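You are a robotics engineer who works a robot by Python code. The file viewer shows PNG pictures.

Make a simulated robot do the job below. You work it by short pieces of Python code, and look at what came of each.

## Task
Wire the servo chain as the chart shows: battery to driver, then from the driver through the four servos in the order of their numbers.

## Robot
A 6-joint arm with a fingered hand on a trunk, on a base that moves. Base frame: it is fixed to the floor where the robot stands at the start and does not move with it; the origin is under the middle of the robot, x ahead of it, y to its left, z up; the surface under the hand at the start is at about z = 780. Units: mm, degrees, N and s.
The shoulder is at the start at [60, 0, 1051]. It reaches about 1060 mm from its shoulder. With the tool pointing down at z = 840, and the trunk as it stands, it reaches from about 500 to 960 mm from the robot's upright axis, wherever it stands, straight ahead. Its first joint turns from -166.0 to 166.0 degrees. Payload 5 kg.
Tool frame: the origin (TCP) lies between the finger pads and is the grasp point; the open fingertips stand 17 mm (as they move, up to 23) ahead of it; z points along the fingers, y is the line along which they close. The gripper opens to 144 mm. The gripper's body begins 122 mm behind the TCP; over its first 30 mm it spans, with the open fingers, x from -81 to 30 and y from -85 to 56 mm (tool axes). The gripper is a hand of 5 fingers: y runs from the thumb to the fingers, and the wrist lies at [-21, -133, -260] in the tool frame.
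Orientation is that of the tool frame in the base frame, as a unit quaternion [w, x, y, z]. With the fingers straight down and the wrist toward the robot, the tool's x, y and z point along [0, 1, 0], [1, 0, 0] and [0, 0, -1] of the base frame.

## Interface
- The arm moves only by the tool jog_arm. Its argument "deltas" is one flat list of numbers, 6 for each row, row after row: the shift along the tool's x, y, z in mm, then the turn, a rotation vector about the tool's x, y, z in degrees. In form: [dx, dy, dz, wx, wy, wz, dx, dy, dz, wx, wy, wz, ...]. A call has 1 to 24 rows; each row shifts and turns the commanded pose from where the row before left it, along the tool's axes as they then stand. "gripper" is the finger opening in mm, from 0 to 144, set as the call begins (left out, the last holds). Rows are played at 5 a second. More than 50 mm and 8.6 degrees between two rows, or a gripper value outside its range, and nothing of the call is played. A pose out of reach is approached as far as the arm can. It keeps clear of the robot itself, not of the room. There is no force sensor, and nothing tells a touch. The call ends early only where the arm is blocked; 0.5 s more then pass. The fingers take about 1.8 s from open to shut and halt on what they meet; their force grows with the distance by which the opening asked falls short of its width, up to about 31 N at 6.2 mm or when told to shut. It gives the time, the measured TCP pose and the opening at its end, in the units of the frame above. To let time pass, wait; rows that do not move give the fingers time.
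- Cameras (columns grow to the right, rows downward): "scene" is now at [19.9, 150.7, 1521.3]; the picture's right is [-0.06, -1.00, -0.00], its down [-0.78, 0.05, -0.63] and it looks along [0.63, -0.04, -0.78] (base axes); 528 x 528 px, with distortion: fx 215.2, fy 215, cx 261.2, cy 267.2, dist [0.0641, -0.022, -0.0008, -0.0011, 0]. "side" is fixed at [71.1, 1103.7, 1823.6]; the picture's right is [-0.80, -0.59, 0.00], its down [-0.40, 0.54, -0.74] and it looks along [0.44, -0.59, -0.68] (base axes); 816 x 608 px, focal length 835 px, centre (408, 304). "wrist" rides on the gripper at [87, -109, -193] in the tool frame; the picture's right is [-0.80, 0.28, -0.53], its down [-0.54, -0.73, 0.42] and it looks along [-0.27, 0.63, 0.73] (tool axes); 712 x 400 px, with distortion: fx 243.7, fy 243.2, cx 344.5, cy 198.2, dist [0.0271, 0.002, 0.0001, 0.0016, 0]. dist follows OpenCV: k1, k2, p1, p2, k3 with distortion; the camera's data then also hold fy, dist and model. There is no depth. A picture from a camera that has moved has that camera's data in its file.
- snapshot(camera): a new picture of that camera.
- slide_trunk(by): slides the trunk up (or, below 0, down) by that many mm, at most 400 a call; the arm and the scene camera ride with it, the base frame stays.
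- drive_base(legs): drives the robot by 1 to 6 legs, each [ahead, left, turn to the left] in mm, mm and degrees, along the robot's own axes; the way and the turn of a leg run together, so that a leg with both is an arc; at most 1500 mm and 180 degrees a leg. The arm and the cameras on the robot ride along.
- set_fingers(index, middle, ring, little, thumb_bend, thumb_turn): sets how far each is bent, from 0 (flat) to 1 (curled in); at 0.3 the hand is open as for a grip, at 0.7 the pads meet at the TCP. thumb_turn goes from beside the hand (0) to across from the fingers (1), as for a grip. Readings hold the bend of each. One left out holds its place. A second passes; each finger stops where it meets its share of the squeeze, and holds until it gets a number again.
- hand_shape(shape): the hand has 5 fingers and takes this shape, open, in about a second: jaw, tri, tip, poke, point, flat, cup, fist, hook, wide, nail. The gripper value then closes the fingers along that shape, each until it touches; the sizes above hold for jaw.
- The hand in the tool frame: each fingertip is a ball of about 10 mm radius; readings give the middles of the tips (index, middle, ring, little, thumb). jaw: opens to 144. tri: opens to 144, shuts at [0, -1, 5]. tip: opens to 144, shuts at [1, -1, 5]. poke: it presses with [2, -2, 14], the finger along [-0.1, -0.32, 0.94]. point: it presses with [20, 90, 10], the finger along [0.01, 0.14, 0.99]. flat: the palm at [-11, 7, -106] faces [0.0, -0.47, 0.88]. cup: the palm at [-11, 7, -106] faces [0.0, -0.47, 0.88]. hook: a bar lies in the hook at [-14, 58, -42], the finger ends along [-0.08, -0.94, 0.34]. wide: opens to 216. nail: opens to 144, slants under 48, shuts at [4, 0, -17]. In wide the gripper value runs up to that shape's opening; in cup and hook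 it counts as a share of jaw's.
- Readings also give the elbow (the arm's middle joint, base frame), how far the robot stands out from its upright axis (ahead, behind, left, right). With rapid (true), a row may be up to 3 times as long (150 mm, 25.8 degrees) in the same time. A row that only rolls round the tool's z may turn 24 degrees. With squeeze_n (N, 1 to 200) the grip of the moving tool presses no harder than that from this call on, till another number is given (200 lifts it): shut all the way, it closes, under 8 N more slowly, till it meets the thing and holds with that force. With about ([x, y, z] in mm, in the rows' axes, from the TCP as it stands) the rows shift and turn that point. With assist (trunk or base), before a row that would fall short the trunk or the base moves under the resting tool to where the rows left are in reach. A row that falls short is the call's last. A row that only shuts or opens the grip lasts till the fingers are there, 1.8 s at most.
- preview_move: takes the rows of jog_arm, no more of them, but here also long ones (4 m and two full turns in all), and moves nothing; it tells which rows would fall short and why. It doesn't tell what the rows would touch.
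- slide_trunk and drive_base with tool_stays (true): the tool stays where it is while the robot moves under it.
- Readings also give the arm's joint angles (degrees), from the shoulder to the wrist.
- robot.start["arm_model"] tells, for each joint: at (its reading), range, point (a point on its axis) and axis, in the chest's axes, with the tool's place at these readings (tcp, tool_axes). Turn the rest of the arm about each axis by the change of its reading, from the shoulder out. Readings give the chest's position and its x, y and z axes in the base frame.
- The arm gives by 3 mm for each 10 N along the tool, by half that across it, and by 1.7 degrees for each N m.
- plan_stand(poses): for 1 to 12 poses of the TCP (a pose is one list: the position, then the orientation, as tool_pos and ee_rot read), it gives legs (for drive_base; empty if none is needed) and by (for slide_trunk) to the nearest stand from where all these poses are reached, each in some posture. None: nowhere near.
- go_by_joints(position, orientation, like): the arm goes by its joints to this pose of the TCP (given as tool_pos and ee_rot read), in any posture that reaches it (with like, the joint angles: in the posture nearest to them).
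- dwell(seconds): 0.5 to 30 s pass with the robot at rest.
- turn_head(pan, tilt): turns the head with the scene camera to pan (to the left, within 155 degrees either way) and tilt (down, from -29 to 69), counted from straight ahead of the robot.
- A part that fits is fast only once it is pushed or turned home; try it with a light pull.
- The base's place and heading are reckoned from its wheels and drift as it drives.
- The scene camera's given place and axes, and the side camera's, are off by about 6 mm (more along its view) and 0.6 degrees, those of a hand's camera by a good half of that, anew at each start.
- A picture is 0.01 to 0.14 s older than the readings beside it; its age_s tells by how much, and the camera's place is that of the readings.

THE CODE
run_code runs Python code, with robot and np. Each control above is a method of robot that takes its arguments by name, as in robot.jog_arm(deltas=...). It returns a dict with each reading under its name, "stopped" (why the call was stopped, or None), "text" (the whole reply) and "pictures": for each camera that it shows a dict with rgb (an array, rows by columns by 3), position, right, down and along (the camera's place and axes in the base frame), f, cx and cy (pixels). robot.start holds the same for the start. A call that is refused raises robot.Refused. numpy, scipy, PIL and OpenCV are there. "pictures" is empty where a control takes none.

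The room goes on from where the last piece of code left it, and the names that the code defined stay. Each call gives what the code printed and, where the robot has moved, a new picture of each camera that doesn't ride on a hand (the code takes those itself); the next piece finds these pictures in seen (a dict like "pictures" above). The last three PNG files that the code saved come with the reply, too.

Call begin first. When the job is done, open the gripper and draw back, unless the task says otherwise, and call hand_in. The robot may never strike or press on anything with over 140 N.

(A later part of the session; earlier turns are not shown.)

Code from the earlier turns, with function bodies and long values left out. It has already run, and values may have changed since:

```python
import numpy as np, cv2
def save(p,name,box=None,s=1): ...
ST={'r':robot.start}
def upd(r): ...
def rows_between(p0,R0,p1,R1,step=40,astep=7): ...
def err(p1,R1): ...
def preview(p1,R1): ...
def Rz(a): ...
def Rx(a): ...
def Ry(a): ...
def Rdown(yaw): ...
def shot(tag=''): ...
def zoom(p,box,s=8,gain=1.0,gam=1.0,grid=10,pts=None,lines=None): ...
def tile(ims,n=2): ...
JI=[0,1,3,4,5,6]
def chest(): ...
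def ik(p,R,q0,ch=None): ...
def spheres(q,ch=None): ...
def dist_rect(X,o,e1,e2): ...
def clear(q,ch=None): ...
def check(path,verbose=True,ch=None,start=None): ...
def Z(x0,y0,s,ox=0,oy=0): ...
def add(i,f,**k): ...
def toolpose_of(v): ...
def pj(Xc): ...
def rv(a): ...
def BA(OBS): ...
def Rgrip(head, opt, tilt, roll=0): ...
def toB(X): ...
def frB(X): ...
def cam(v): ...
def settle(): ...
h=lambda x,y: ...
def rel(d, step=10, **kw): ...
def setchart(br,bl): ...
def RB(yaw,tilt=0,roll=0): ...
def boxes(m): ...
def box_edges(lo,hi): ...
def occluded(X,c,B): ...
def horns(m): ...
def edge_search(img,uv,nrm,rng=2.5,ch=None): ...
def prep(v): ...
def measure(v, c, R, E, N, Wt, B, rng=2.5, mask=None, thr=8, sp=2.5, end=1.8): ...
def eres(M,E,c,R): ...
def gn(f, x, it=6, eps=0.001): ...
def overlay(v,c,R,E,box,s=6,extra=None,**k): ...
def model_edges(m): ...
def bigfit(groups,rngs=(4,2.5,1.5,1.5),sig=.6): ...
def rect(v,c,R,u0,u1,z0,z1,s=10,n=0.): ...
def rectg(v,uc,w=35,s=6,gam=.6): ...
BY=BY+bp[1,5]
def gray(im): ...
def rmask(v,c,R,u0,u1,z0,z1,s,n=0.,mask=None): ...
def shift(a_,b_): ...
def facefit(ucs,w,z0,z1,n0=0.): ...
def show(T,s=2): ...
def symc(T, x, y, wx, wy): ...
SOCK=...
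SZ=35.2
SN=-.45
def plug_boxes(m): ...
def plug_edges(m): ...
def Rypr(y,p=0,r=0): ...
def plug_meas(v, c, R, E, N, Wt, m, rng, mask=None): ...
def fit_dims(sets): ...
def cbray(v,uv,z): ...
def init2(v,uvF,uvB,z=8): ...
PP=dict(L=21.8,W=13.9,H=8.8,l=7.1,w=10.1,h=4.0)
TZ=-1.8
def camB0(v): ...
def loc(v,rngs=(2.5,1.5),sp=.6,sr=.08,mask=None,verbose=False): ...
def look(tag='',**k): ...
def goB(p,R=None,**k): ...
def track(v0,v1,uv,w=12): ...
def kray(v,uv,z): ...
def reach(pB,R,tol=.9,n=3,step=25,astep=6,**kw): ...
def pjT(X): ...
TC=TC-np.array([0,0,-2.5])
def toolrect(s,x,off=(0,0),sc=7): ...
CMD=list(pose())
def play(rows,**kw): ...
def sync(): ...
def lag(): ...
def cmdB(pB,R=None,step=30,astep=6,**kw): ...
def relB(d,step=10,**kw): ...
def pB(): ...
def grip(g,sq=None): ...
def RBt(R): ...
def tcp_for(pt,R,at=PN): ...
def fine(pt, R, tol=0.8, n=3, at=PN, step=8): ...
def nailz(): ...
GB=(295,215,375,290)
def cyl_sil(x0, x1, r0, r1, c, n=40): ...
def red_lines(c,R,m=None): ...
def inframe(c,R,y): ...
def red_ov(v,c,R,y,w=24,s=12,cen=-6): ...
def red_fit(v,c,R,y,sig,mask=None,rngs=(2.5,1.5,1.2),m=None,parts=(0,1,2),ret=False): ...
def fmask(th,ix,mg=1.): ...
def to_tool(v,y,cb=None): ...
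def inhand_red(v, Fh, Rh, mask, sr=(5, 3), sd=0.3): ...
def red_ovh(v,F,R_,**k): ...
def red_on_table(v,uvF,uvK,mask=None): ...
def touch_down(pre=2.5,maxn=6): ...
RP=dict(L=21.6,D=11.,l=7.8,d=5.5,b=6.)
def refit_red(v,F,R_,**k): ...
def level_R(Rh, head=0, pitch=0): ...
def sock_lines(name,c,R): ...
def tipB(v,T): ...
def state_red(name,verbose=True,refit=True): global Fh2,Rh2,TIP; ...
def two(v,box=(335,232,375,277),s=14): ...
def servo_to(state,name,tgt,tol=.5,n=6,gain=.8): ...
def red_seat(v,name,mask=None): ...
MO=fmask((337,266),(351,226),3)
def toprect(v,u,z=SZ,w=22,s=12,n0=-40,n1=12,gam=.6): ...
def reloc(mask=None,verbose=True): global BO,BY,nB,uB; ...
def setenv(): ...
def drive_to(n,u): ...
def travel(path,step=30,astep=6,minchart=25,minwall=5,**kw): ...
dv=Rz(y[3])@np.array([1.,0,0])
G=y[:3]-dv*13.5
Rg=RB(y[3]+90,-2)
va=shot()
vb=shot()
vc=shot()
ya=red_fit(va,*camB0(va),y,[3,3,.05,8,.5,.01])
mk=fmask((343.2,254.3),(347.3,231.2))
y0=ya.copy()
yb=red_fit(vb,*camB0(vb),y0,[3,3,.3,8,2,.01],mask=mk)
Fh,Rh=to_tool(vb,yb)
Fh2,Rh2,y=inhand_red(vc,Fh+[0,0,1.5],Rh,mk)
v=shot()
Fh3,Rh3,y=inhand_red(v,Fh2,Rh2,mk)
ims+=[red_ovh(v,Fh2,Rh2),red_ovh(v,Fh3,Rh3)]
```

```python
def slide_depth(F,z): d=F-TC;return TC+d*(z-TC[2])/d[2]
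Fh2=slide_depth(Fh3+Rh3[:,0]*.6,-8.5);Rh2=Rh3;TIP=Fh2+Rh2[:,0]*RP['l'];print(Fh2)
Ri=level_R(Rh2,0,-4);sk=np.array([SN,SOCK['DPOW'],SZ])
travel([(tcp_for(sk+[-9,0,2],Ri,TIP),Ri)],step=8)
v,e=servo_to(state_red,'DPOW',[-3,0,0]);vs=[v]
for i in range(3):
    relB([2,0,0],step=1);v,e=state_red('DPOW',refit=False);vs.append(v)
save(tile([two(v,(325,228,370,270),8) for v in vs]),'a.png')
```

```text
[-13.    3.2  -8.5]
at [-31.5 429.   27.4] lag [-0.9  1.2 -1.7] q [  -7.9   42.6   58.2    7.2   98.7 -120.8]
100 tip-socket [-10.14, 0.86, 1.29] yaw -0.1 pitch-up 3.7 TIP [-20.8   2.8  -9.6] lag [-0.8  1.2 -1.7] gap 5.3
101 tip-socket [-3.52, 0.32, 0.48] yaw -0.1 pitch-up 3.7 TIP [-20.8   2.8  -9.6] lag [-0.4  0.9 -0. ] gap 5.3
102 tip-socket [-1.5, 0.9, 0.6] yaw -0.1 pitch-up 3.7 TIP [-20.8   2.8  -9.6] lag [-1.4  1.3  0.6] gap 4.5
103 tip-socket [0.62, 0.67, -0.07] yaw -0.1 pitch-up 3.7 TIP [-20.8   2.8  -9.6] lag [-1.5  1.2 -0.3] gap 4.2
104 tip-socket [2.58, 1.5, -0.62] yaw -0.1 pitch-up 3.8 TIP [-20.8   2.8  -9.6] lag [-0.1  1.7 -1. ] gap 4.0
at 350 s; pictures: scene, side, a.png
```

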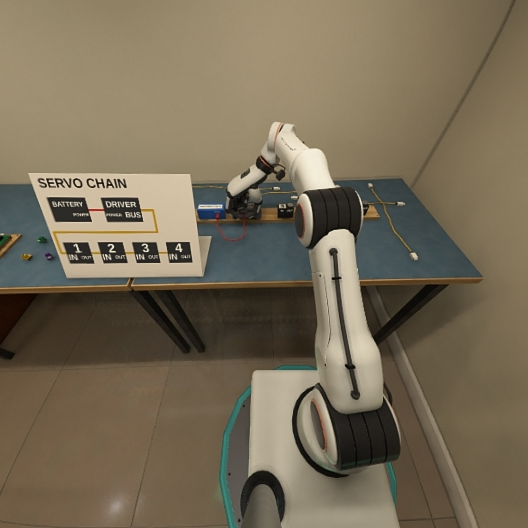

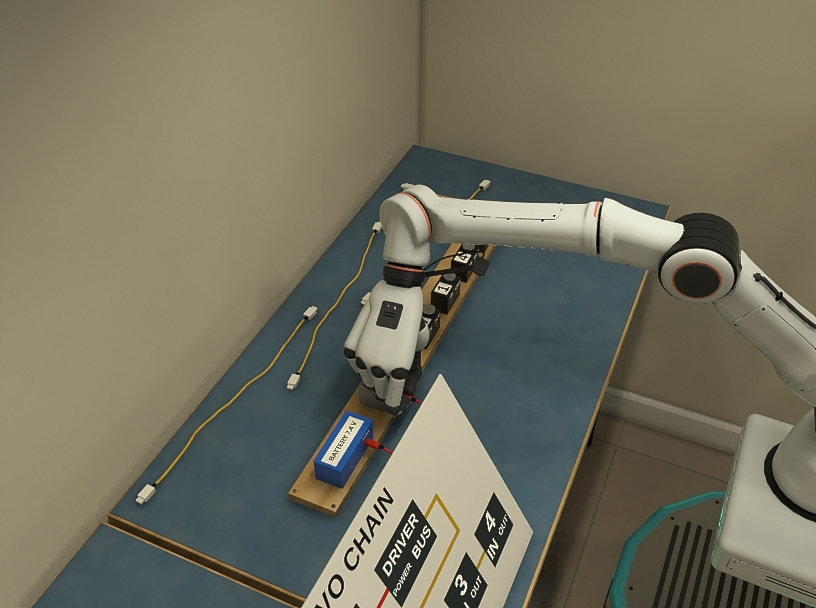

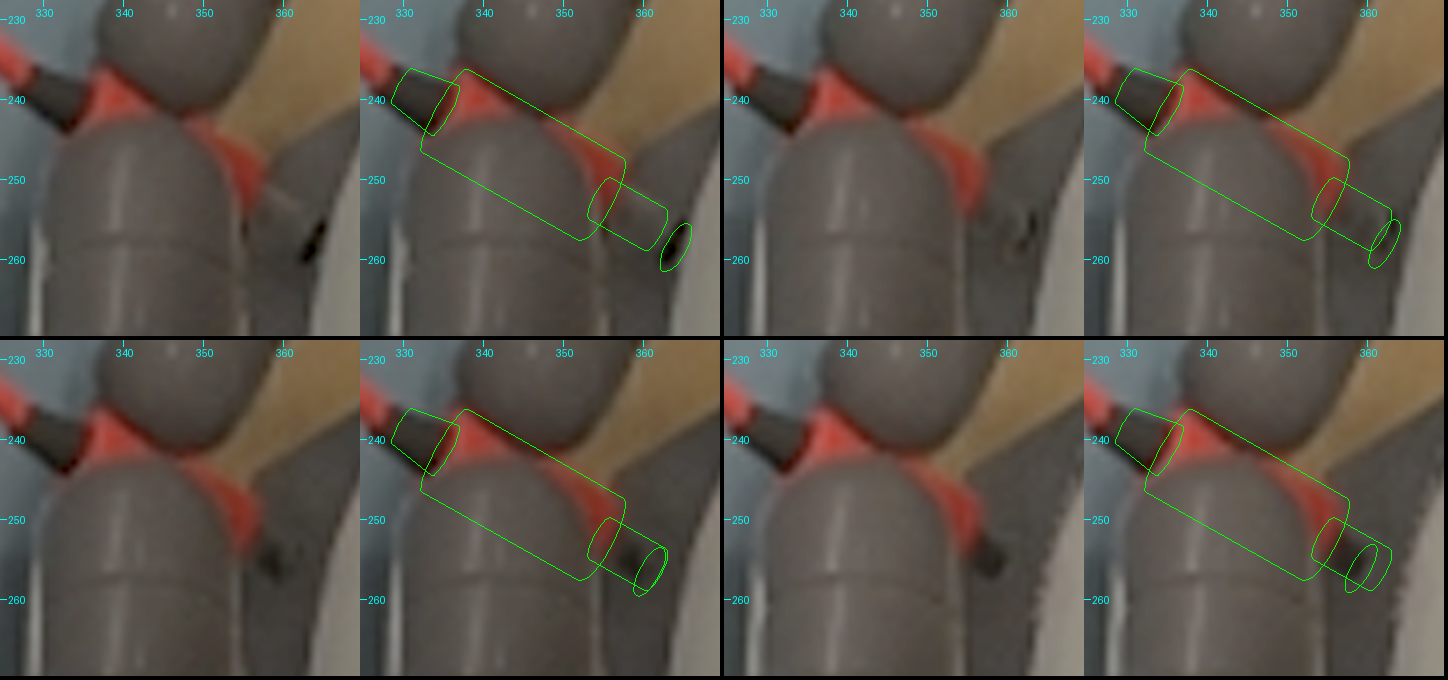

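```python
vs=[]
for d in([2,-.7,.3],[2,0,0],[2,0,0],[2,0,0],[2,0,0],[2,0,0]):
    relB(d,step=1);v,e=state_red('DPOW',refit=False);vs.append(v)
    if lag()[0]<-5:break
save(tile([two(v,(325,228,370,270),8) for v in vs]),'a.png')
```

```text
105 tip-socket [3.14, 1.18, 0.14] yaw -0.2 pitch-up 3.8 TIP [-20.8   2.8  -9.6] lag [-3.   2.6 -0.4] gap 4.0
106 tip-socket [4.62, 1.68, -0.64] yaw -0.2 pitch-up 3.7 TIP [-20.8   2.8  -9.6] lag [-2.1  2.7 -1.3] gap 3.9
107 tip-socket [6.32, 2.1, -0.69] yaw -0.4 pitch-up 3.8 TIP [-20.8   2.8  -9.6] lag [-3.2  3.1 -0.8] gap 4.0
108 tip-socket [7.81, 2.53, -0.36] yaw -0.7 pitch-up 3.8 TIP [-20.8   2.8  -9.6] lag [-2.7  3.8 -0.4] gap 4.5
109 tip-socket [9.03, 2.69, -0.44] yaw -0.8 pitch-up 3.9 TIP [-20.8   2.8  -9.6] lag [-4.1  4.2 -0.7] gap 4.1
110 tip-socket [10.7, 2.68, 0.15] yaw -1.0 pitch-up 4.0 TIP [-20.8   2.8  -9.6] lag [-4.2  3.7  0.3] gap 4.1
at 357 s; pictures: scene, side, a.png
```

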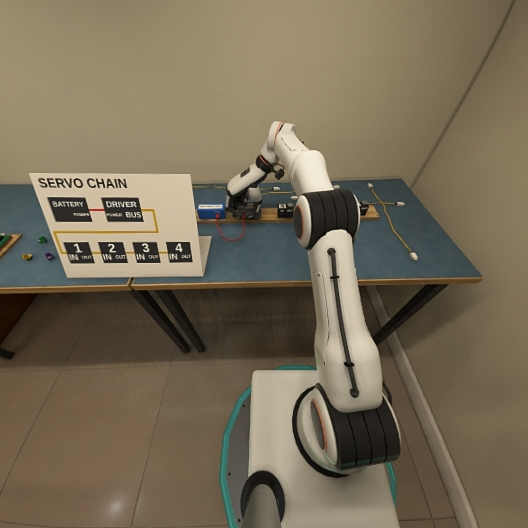

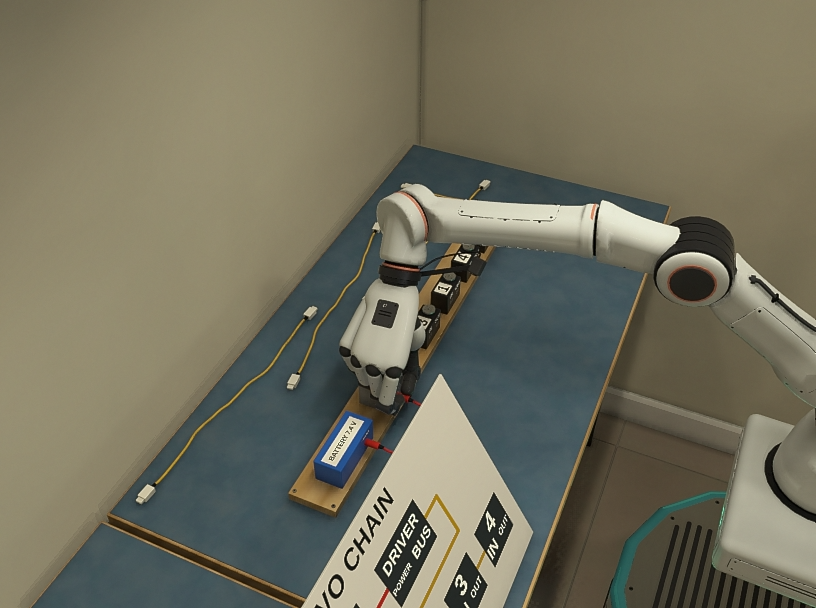

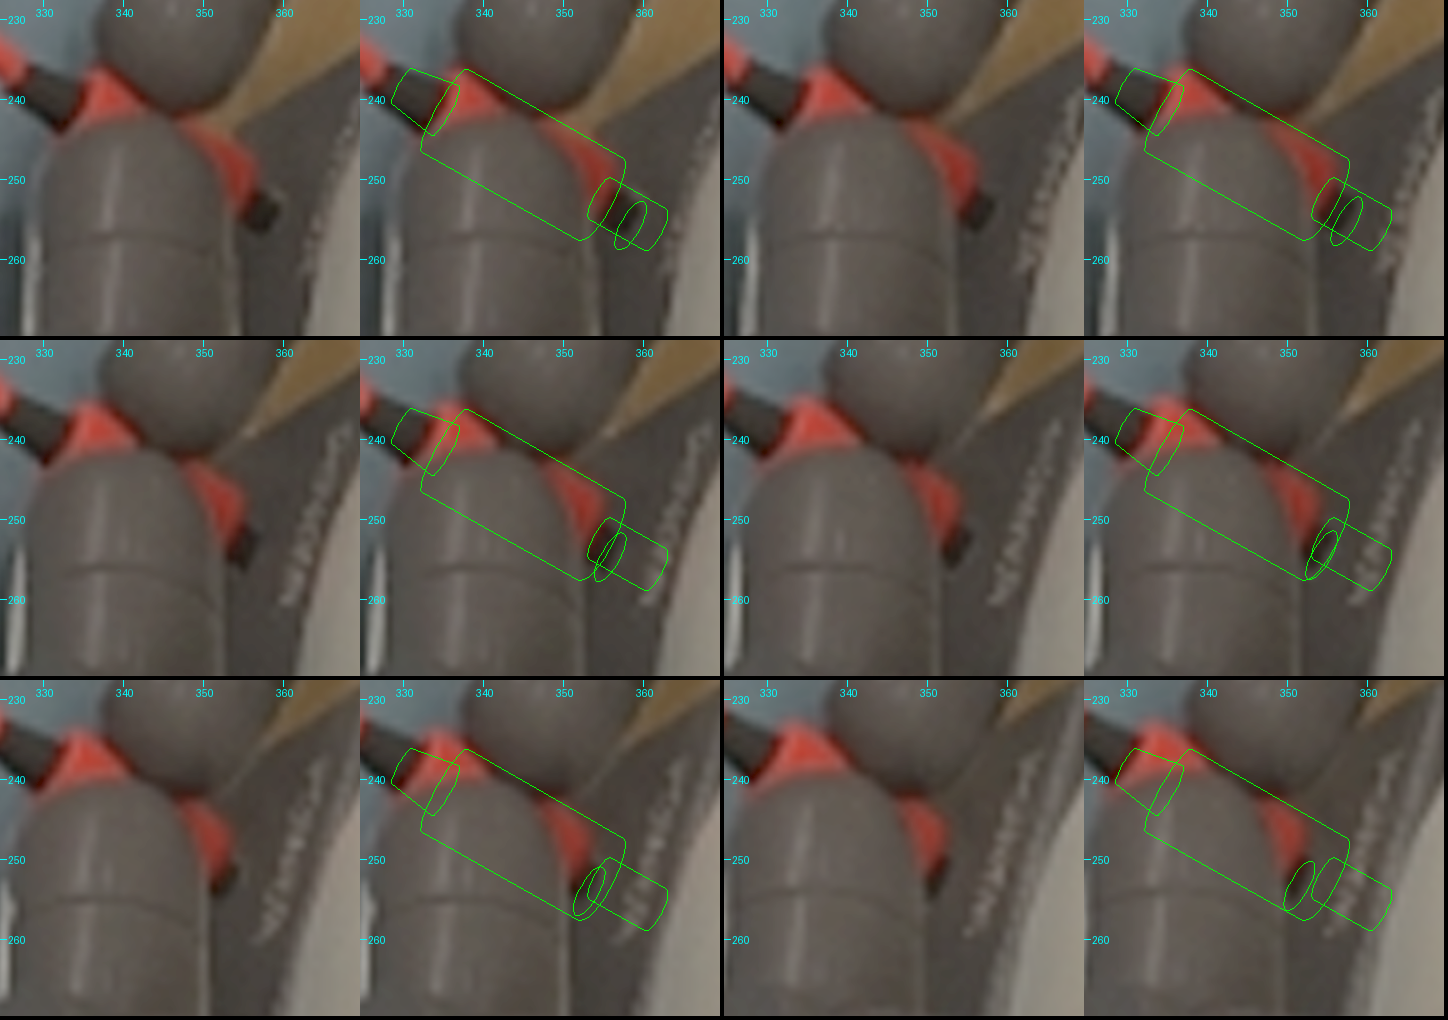

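```python
relB([-3,-1.5,0],step=1);v,e=state_red('DPOW',refit=False)
mk2=fmask((339.5,252),(347,231.5))
def red_in_socket(v,name,mask,n0=-3):
    y=red_fit(v,*v['cb'],[SN+n0,SOCK[name],SZ,0,0,0],[3,.5,.4,6,5,.01],mask=mask,parts=(0,2),rngs=(3,2,1.3));print(name,'front at',np.round(y-[SN,SOCK[name],SZ,0,0,0],2).tolist());return y
y=red_in_socket(v,'DPOW',mk2);print(to_tool(v,y,v['cb']))
save(tile([zoom(v,(318,222,368,272),12,gam=.6),red_ov(v,*v['cb'],y,w=25,s=12,cen=-10)]),'a.png')
```

```text
111 tip-socket [10.86, 2.15, 0.01] yaw -1.0 pitch-up 4.1 TIP [-20.8   2.8  -9.6] lag [-1.1  4.7  0.2] gap 3.5
DPOW front at [-4.07, 0.8, 0.41, -3.37, -0.58, -0.0]
(array([-5.8,  1.8, -9. ]), array([[-1. , -0.1,  0.1],
       [-0.1,  1. , -0. ],
       [-0.1, -0. , -1. ]]))
at 358 s; pictures: scene, side, a.png
```

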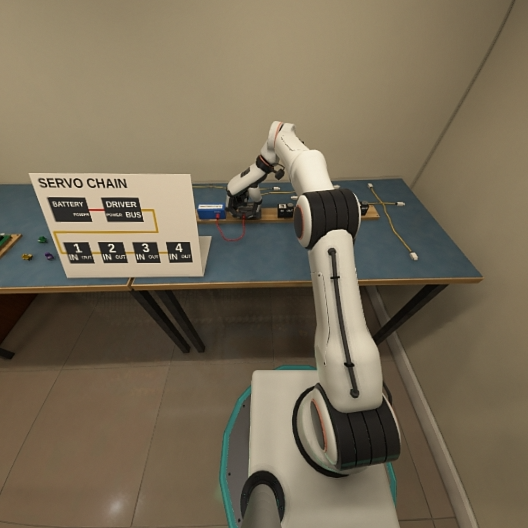

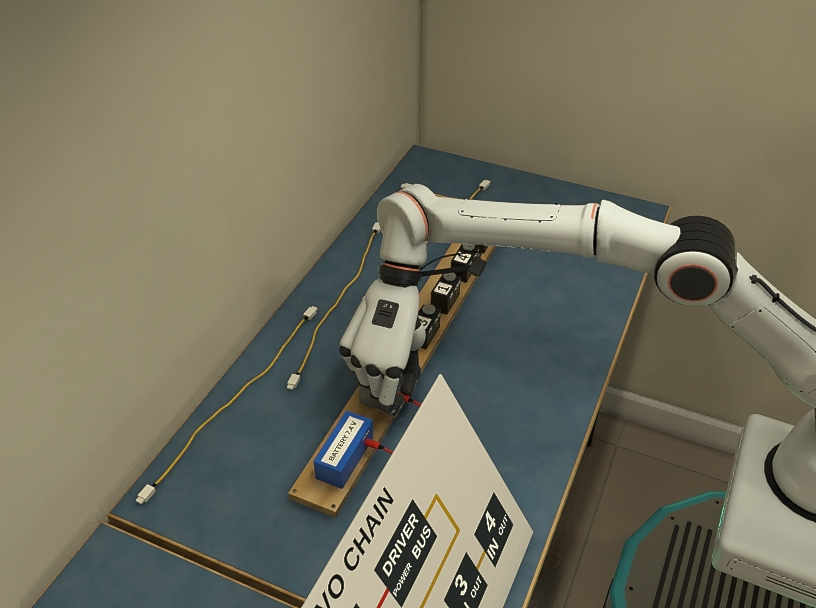

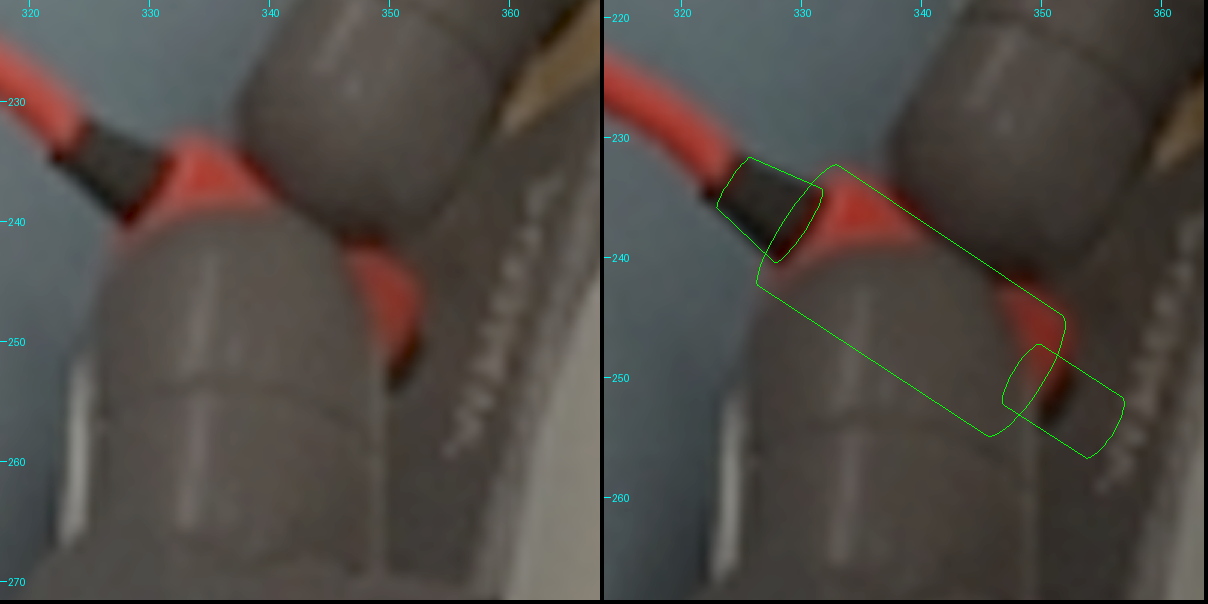

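```python
vs=[]
def st2(name,mask):
    v,e=state_red(name,refit=False);y=red_in_socket(v,name,mask);vs.append(np.hstack([zoom(v,(318,222,368,268),7,gam=.6),red_ov(v,*v['cb'],y,w=23,s=7,cen=-10)]));return y
for d in([0,-1.5,0],[0,-1.5,0]):
    relB(d,step=1);y=st2('DPOW',mk2)
for d in([1.5,0,0],[1.5,0,0]):
    relB(d,step=1);y=st2('DPOW',mk2)
save(tile(vs),'a.png')
```

```text
112 tip-socket [10.47, 1.68, -0.24] yaw -1.0 pitch-up 4.0 TIP [-20.8   2.8  -9.6] lag [-1.3  6.3 -0.4] gap 3.2
DPOW front at [-4.83, 0.9, 0.46, -2.19, -0.94, -0.0]
113 tip-socket [10.12, 1.26, -0.17] yaw -1.0 pitch-up 4.0 TIP [-20.8   2.8  -9.6] lag [-1.6  7.5 -0.4] gap 3.2
DPOW front at [-5.02, 0.79, 0.43, -1.95, -1.1, -0.0]
114 tip-socket [10.19, 1.28, -0.08] yaw -0.9 pitch-up 4.0 TIP [-20.8   2.8  -9.6] lag [-2.9  7.5 -0.4] gap 3.1
DPOW front at [-4.93, 0.77, 0.43, -2.01, -1.02, -0.0]
115 tip-socket [10.43, 1.1, -0.11] yaw -0.9 pitch-up 4.0 TIP [-20.8   2.8  -9.6] lag [-4.3  7.3 -0.4] gap 2.7
DPOW front at [-4.78, 0.81, 0.47, -2.57, -1.79, -0.0]
at 363 s; pictures: scene, side, a.png
```

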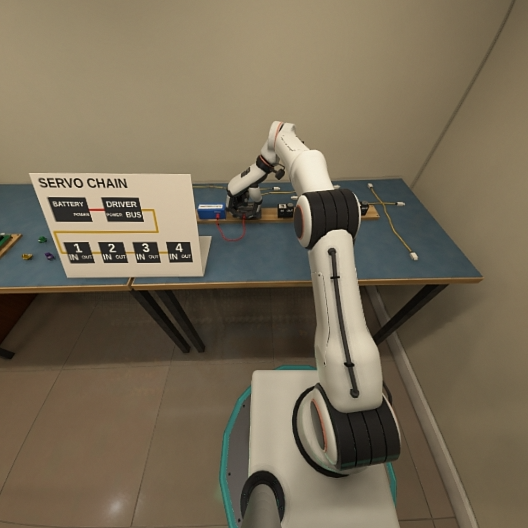

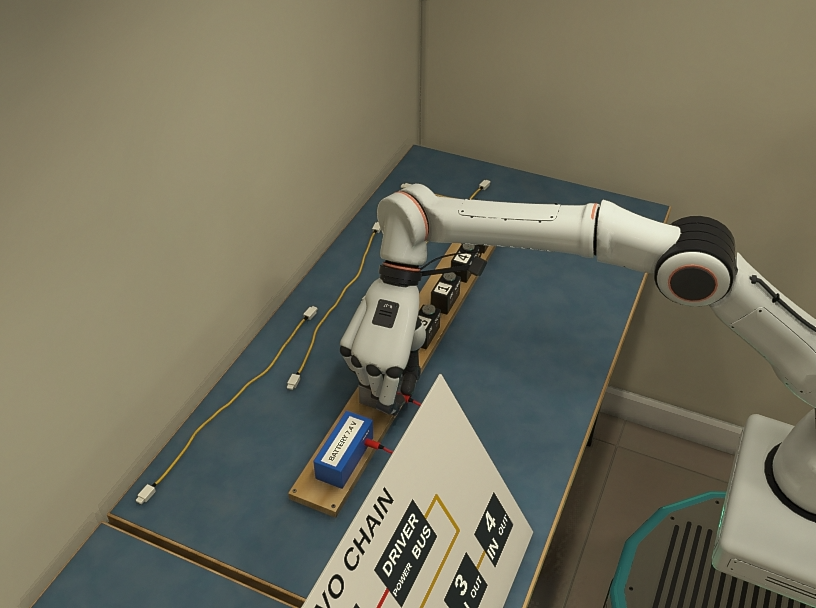

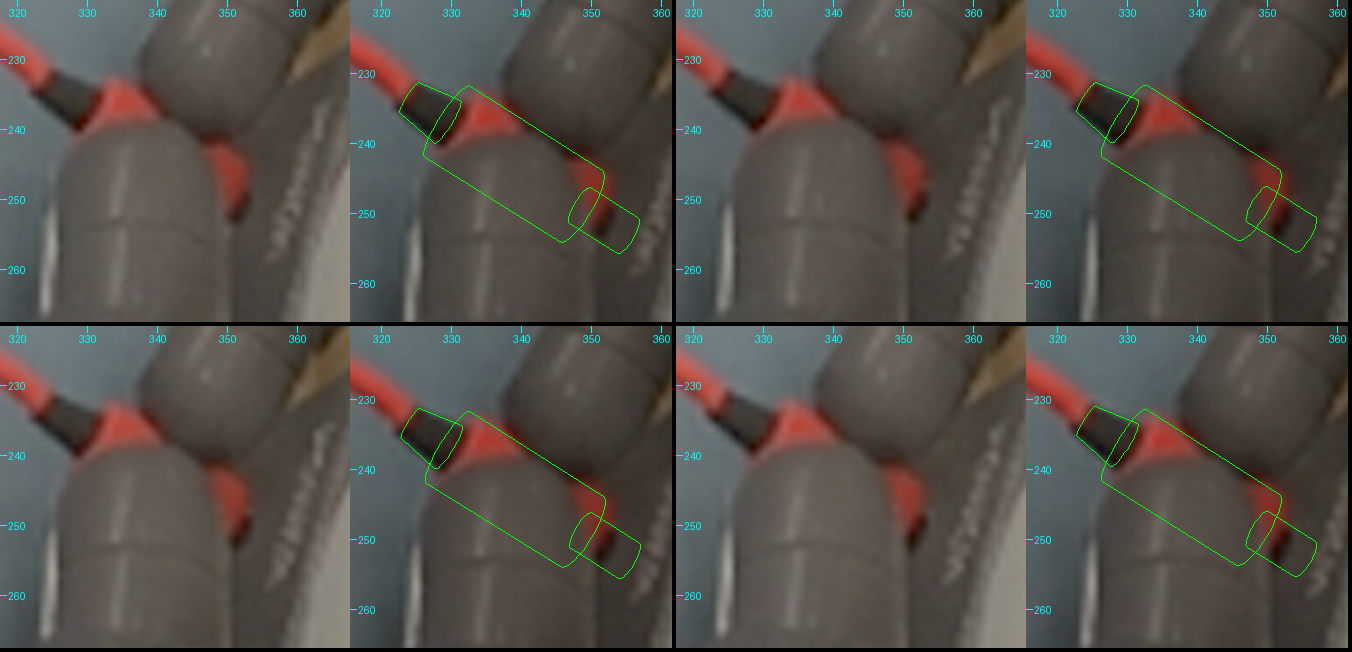

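```python
def turn_about(ptT,Rw,astep=2):
    # turn the commanded pose by base-frame rotation Rw about the tool point ptT
    P_=CMD[0]+CMD[1]@ptT;R1=Rw@CMD[1];return cmdB(toB(P_-R1@ptT),R1,step=5,astep=astep)
def RwB(y=0,p=0,r=0): return Rz(BY)@Rypr(y,p,r)@Rz(BY).T
vs=[]
relB([3,0,0]*np.array(-1)+[0,5.5,0],step=2);settle();print(lag(),ST['r']['fingertips'])
turn_about(np.array([5,2,-10.]),RwB(0,-9));y=st2('DPOW',mk2)
upd(robot.set_fingers(middle=1,ring=1,little=1));y=st2('DPOW',mk2);print(ST['r']['fingertips'])
save(tile(vs),'a.png')
```

```text
[-2.1  2.3 -1.2] [[3.5, 14.9, -16.7], [-12.1, -2.7, -83.4], [-36.2, -5.7, -93.4], [-53.1, -7.9, -99.0], [9.2, -10.3, -18.3]]
116 tip-socket [10.54, 1.86, 1.76] yaw -0.5 pitch-up 12.3 TIP [-20.8   2.8  -9.6] lag [-1.9  2.4 -2.6] gap 2.6
DPOW front at [-4.2, 0.38, 0.22, -2.37, -7.65, -0.0]
117 tip-socket [10.54, 1.93, 1.73] yaw -0.5 pitch-up 12.3 TIP [-20.8   2.8  -9.6] lag [-1.7  2.5 -2.6] gap 8.9
DPOW front at [-4.51, 0.42, 0.27, -1.27, -6.43, -0.0]
[[3.5, 14.9, -16.7], [-12.6, -10.1, -81.0], [-35.8, -12.2, -89.1], [-51.3, -11.1, -95.5], [8.8, -10.2, -18.1]]
at 367 s; pictures: scene, side, a.png
```

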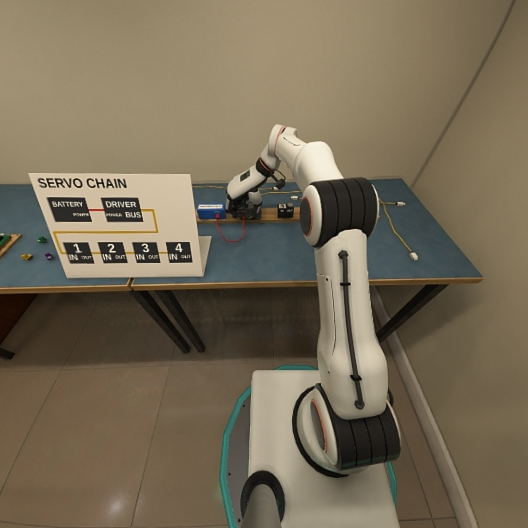

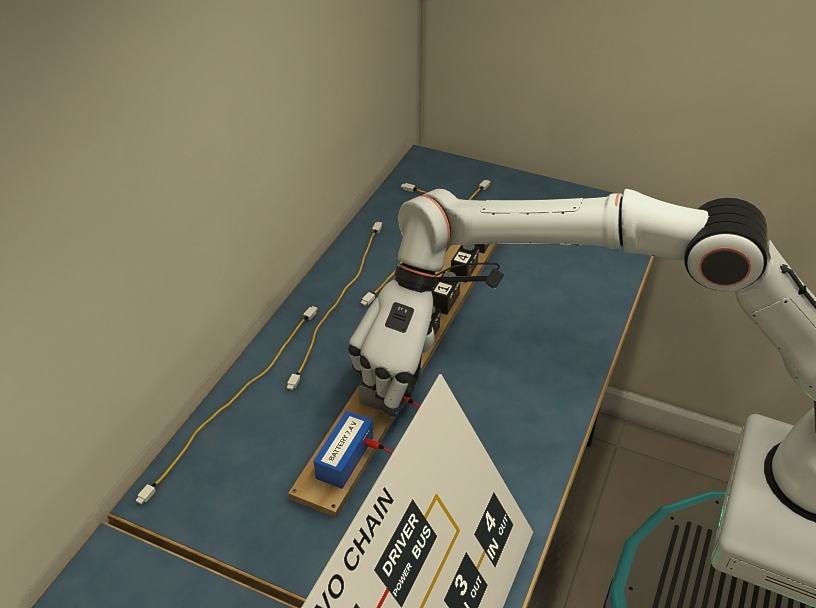

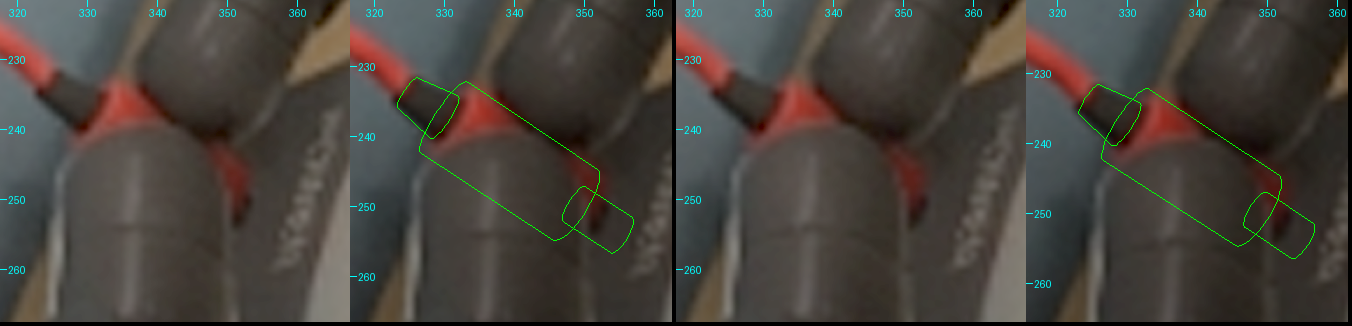

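```python
relB([-12,0,0],step=2);settle();v0=shot()
Rg=RB(88,0)
travel([(tcp_for([-95,425,36],Rg),Rg),(tcp_for([-100,420,8],Rg),Rg)],step=10)
relB([0,0,-5],step=2);settle();print(nailz(),lag())
upd(robot.hand_shape(shape='nail')) if False else None
print(grip(24),ST['r']['shape'],ST['r']['fingertips']);vb=shot()
save(tile([zoom(v,GB,8,gam=.7) for v in(v0,vb)]),'a.png')
```

```text
at [-96.2 422.8   1.8] lag [ 0.1  2.5 -0.2] q [  -8.1   26.8   86.7   18.3   78.6 -119.9]
[-100.6  422.9    3.7] [-0.7  2.9  0.7]
24.1 nail [[2.6, 23.3, -15.7], [-12.5, -6.0, -67.9], [-34.7, -10.1, -78.8], [-51.4, -12.5, -88.1], [2.6, -24.3, -18.1]]
at 376 s; pictures: scene, side, a.png
```

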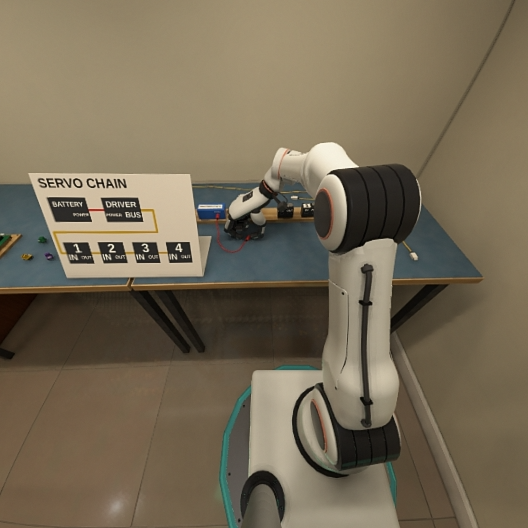

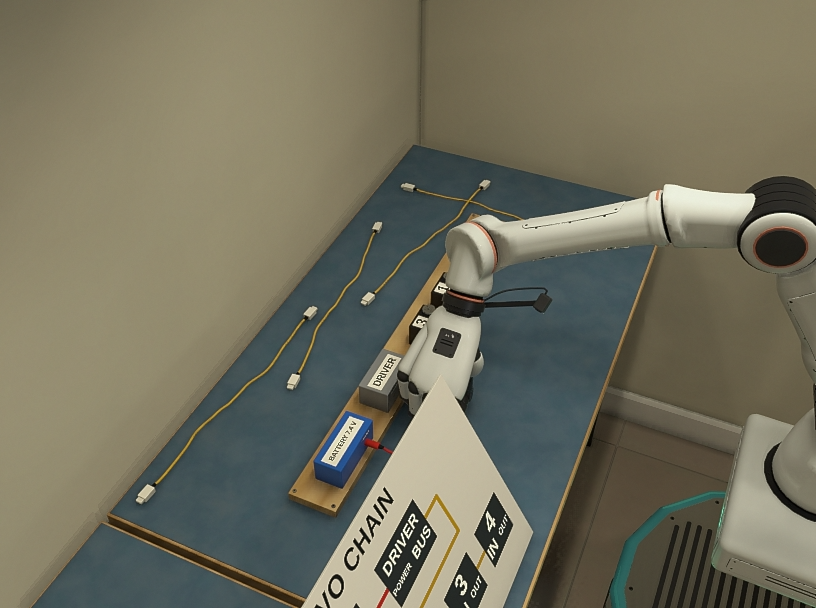

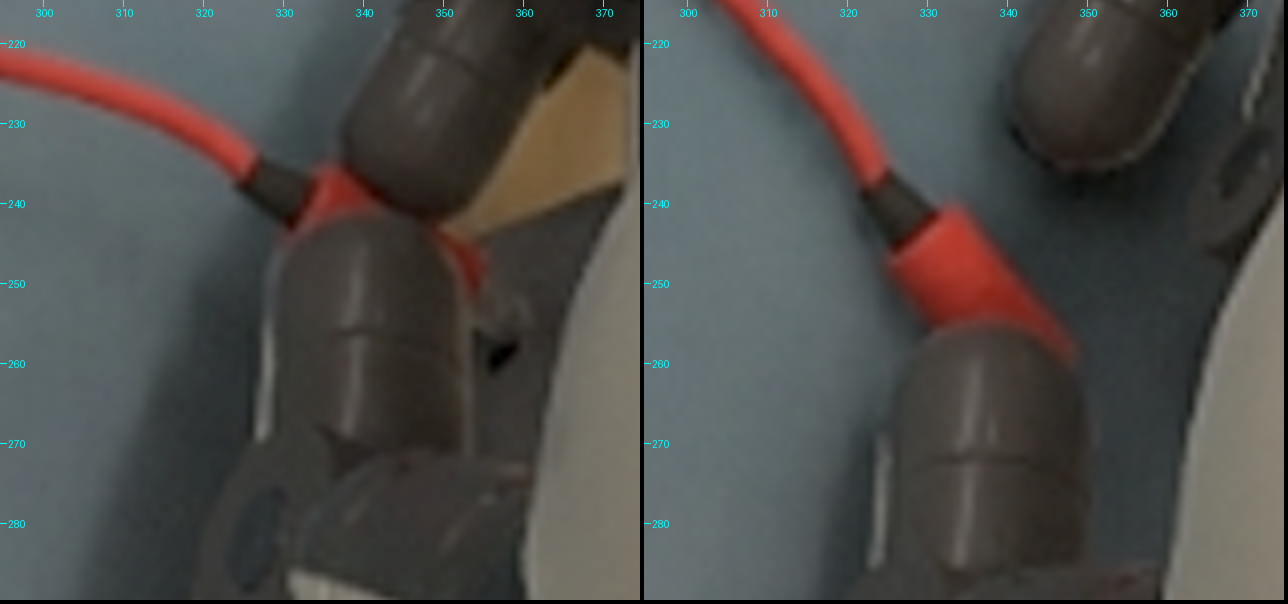

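```python
def pick_red(y,tilt=-6,sq=31,d=14):
    dv=Rz(y[3])@np.array([1.,0,0]);G=y[:3]-dv*d;Rg=RB(y[3]+90,tilt)
    print(fine([G[0],G[1],TZ+16],Rg));v=shot();y=red_fit(v,*camB0(v),y,[3,3,.05,8,.5,.01],mask=MO,rngs=(4,2.5,1.5));print(y)
    dv=Rz(y[3])@np.array([1.,0,0]);G=y[:3]-dv*d;Rg=RB(y[3]+90,tilt)
    print(fine([G[0],G[1],TZ+6],Rg));touch_down(pre=2);va=shot()
    print(grip(0,sq),ST['r']['fingertips']);vb=shot()
    relB([0,0,30],step=6);settle();vc=shot();print(ST['r']['finger_gap'],nailz())
    return red_fit(va,*camB0(va),y,[3,3,.05,8,.5,.01],mask=MO),va,vb,vc
F=kray(vb,(344,261),TZ+5.5);K_=kray(vb,(329.5,243.5),TZ+5.5);dv=(F-K_)/np.linalg.norm(F-K_);F=K_+dv*21.6
y=red_fit(vb,*camB0(vb),[F[0],F[1],TZ+5.5,np.degrees(np.arctan2(dv[1],dv[0])),0,0],[3,3,.05,8,.5,.01],mask=MO);print(y)
relB([0,0,12],step=4)
ya,va,vb,vc=pick_red(y)
save(tile([red_ov(va,*camB0(va),ya,s=10)]+[zoom(v,(320,222,368,270),10,gam=.7) for v in(vb,vc)],3),'a.png')
```

```text
[-93.3 413.2   3.7 -24.7  -0.   -0. ]
[-0.8  1.7 -1.2]
[-97.5 409.6   3.7 -38.1   0.1  -0. ]
[-1.  -0.1 -0.4]
down [-106.9  419.5   -0. ] [2.7 1.4 2.2]
2.6 [[4.4, 8.6, -16.5], [-12.9, -3.5, -80.5], [-36.0, -8.2, -91.0], [-53.1, -8.8, -98.7], [3.4, -15.4, -18.0]]
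1.5 [-107.7  418.1   27.7]
at 393 s; pictures: scene, side, a.png
```

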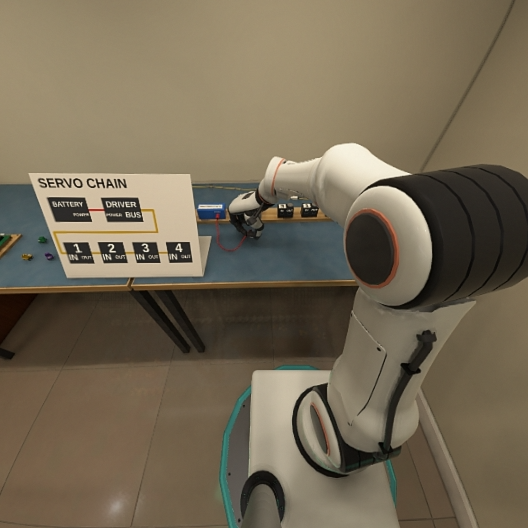

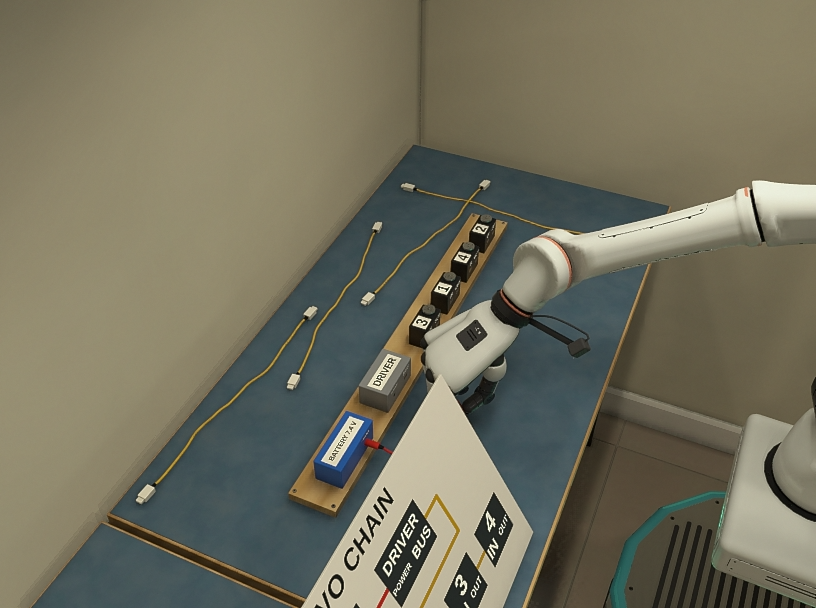

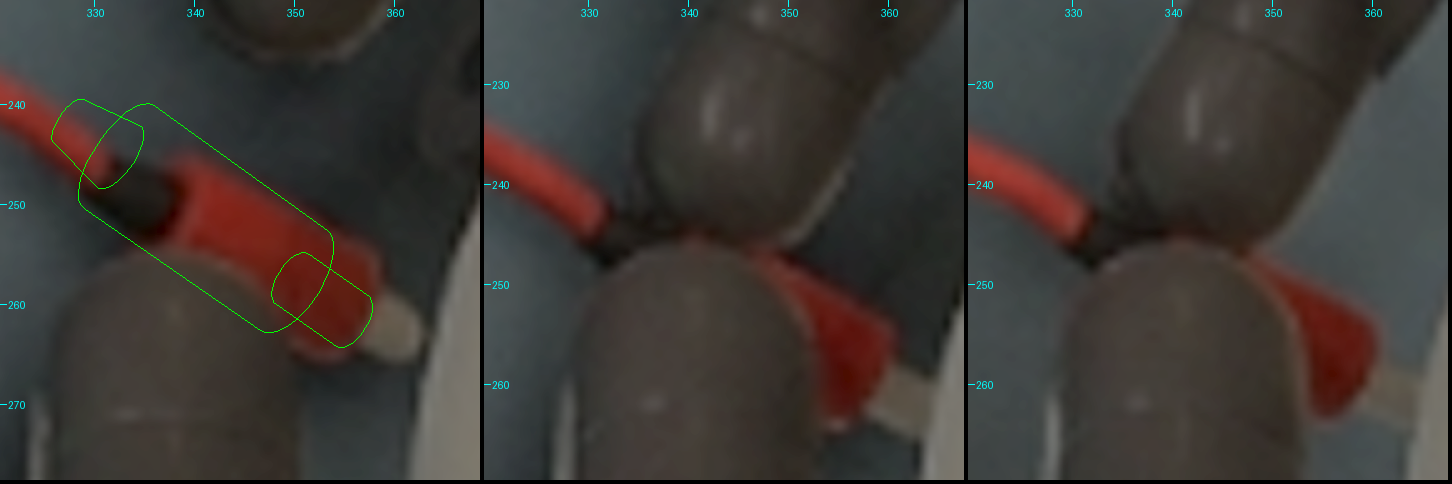

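```python
from scipy.optimize import minimize
def colmap(v,kind):
    im=v['rgb'].astype(np.float32)
    if kind=='red': return np.clip(((im[...,0]-im[...,1])/(im[...,0]+im[...,1]+10)-.15)/.2,0,1)
    g=im.min(2);return g
def sil(c,R,y,kind,x0,y0,w,s=3):
    cp_,Rp_=inframe(c,R,np.array(y,float));m=np.zeros((w*s,w*s),np.uint8)
    if kind=='red': G_=[cyl_sil(-RP['L'],0,RP['D']/2,RP['D']/2,cp_,16)]
    else: G_=[np.array([[a_,b_,c_] for a_ in(lo[0],hi[0]) for b_ in(lo[1],hi[1]) for c_ in(lo[2],hi[2])]) for lo,hi in plug_boxes(PP)]
    for X in G_:
        uv=((pj((X-cp_)@Rp_)-[x0,y0]+.5)*s-.5);cv2.fillConvexPoly(m,np.round(cv2.convexHull(uv.astype(np.float32))[:,0]*16).astype(np.int32),255,cv2.LINE_8,4)
    return cv2.resize(m,(w,w),interpolation=cv2.INTER_AREA)/255.
def find_plug(v,y,kind,mask=None,rad=12,dyaw=30,cb=None):
    c,R=cb or camB0(v);y=np.array(y,float);mask=MO if mask is None else mask
    dv=Rz(y[3])@np.array([1.,0,0]);cen=y[:3]-dv*10;u0,v0=pj((cen-c)@R);w=90;x0=int(np.clip(u0-45,0,712-w));y0=int(np.clip(v0-45,0,400-w))
    I=colmap(v,kind)[y0:y0+w,x0:x0+w];ok=1.-mask[y0:y0+w,x0:x0+w]
    if kind!='red':
        bg=np.median(I[ok>0]);hi=np.percentile(I[ok>0],98.5);I=np.clip((I-bg)/(hi-bg)*2.2-.2,0,1)
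    Sg=(2*I-1)*ok
    def mk_(p): d=Rz(p[2])@np.array([1.,0,0]);return np.r_[np.r_[p[:2],y[2]]+d*10,p[2],0,0]
    def cost(p): return -(sil(c,R,mk_(p),kind,x0,y0,w,2)*Sg).sum()
    c_=sorted((cost(p),p) for p in[(cen[0]+i,cen[1]+j,y[3]+k) for i in np.arange(-rad,rad+1,4) for j in np.arange(-rad,rad+1,4) for k in np.arange(-dyaw,dyaw+1,15)])
    best=min((minimize(cost,p,method='Nelder-Mead',options=dict(initial_simplex=np.array(p)+np.r_[np.zeros((1,3)),np.diag([2,2,8.])],xatol=.1,fatol=.05)) for _,p in c_[:3]),key=lambda s:s.fun)
    return mk_(best.x)
def view_pose(y,opt=2,tilt=0,d=14,up=30,off=22):
    dv=Rz(y[3])@np.array([1.,0,0]);Rg=RB(y[3]+(90 if opt==2 else -90),tilt);G=y[:3]-dv*d-RBt(Rg)[:,0]*off
    return tcp_for([G[0],G[1],TZ+up],Rg),Rg
relB([0,0,-24],step=5);settle();grip(26);relB([0,0,30],step=8)
travel([view_pose(ya,2,-6)]);v=shot();y=find_plug(v,ya,'red');print(y)
y=red_fit(v,*camB0(v),y,[1,1,.05,4,.5,.01],mask=MO,rngs=(1.5,1.2));print(y)
save(red_ov(v,*camB0(v),y,w=40,s=8),'a.png')
```

```text
at [-88.  402.7  20.8] lag [ 1.9  1.4 -1.9] q [-11.   11.1 105.7  24.3  41.3 -78.2]
[-94.7 403.6   3.7 -34.2   0.    0. ]
[-95.9 404.4   3.7 -34.6  -0.3   0. ]
at 399 s; pictures: scene, side, a.png
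```

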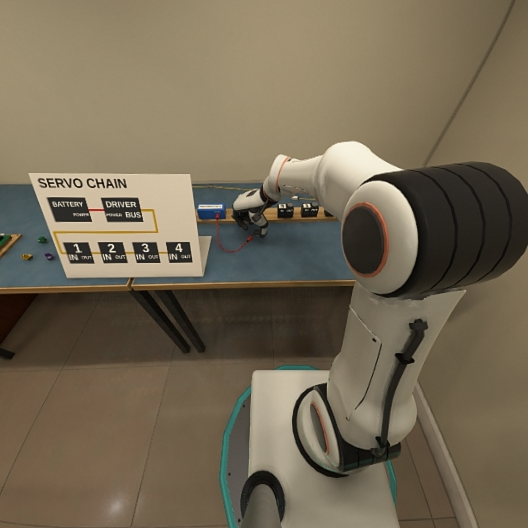

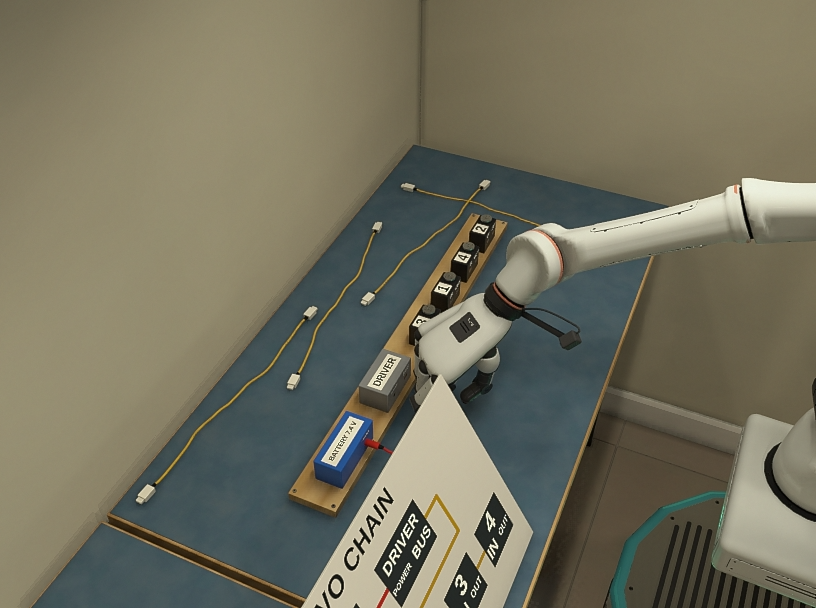

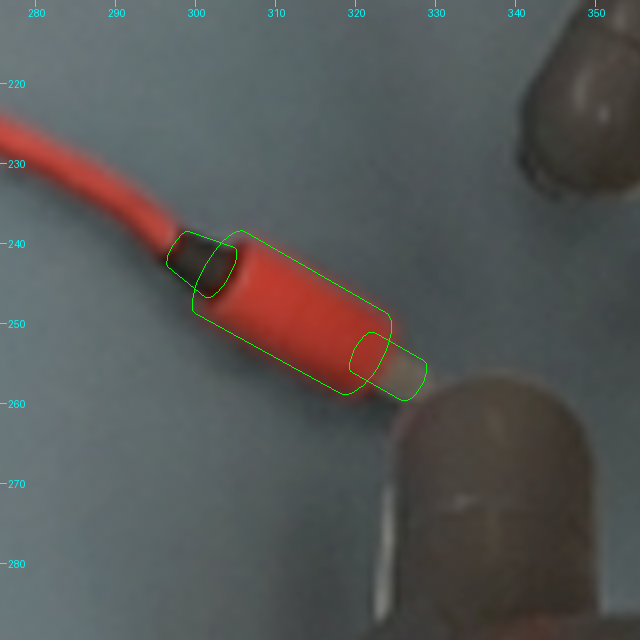

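```python
y=find_plug(v,y,'red',rad=4,dyaw=0)
def pick_red(y,tilt=-6,sq=31,d=14):
    dv=Rz(y[3])@np.array([1.,0,0]);G=y[:3]-dv*d;Rg=RB(y[3]+90,tilt)
    cmdB(tcp_for([G[0],G[1],TZ+20],Rg),Rg,step=10);settle()
    print(fine([G[0],G[1],TZ+6],Rg));touch_down(pre=2);va=shot()
    print(grip(0,sq),ST['r']['fingertips']);vb=shot()
    relB([0,0,30],step=6);settle();vc=shot();print(ST['r']['finger_gap'],nailz())
    return va,vb,vc
va,vb,vc=pick_red(y,d=13.5)
travel([([-70,425,40],RB(90))],step=10,astep=4);vd=shot();print(ST['r']['finger_gap'],ST['r']['fingertips'])
save(tile([zoom(v,(320,222,368,270),11,gam=.7) for v in(va,vb,vc,vd)],2),'a.png')
```

```text
[-0.3 -0.6  0.9]
down [-106.8  412.1    0.7] [-0.6  1.6  3.6]
7.4 [[5.6, 13.4, -16.8], [-12.5, -6.2, -70.2], [-34.3, -9.7, -81.0], [-51.2, -10.7, -90.2], [3.9, -13.4, -18.9]]
3.6 [-106.2  412.7   27.6]
at [-69.8 424.6  38.8] lag [ 0.2 -0.4 -1.2] q [  -8.1   30.2   76.2   13.2   86.6 -119.8]
2.7 [[5.2, 12.7, -16.0], [-12.9, -2.1, -84.9], [-35.7, -5.3, -94.7], [-52.8, -7.3, -101.1], [3.1, -12.3, -17.7]]
at 414 s; pictures: scene, side, a.png
```

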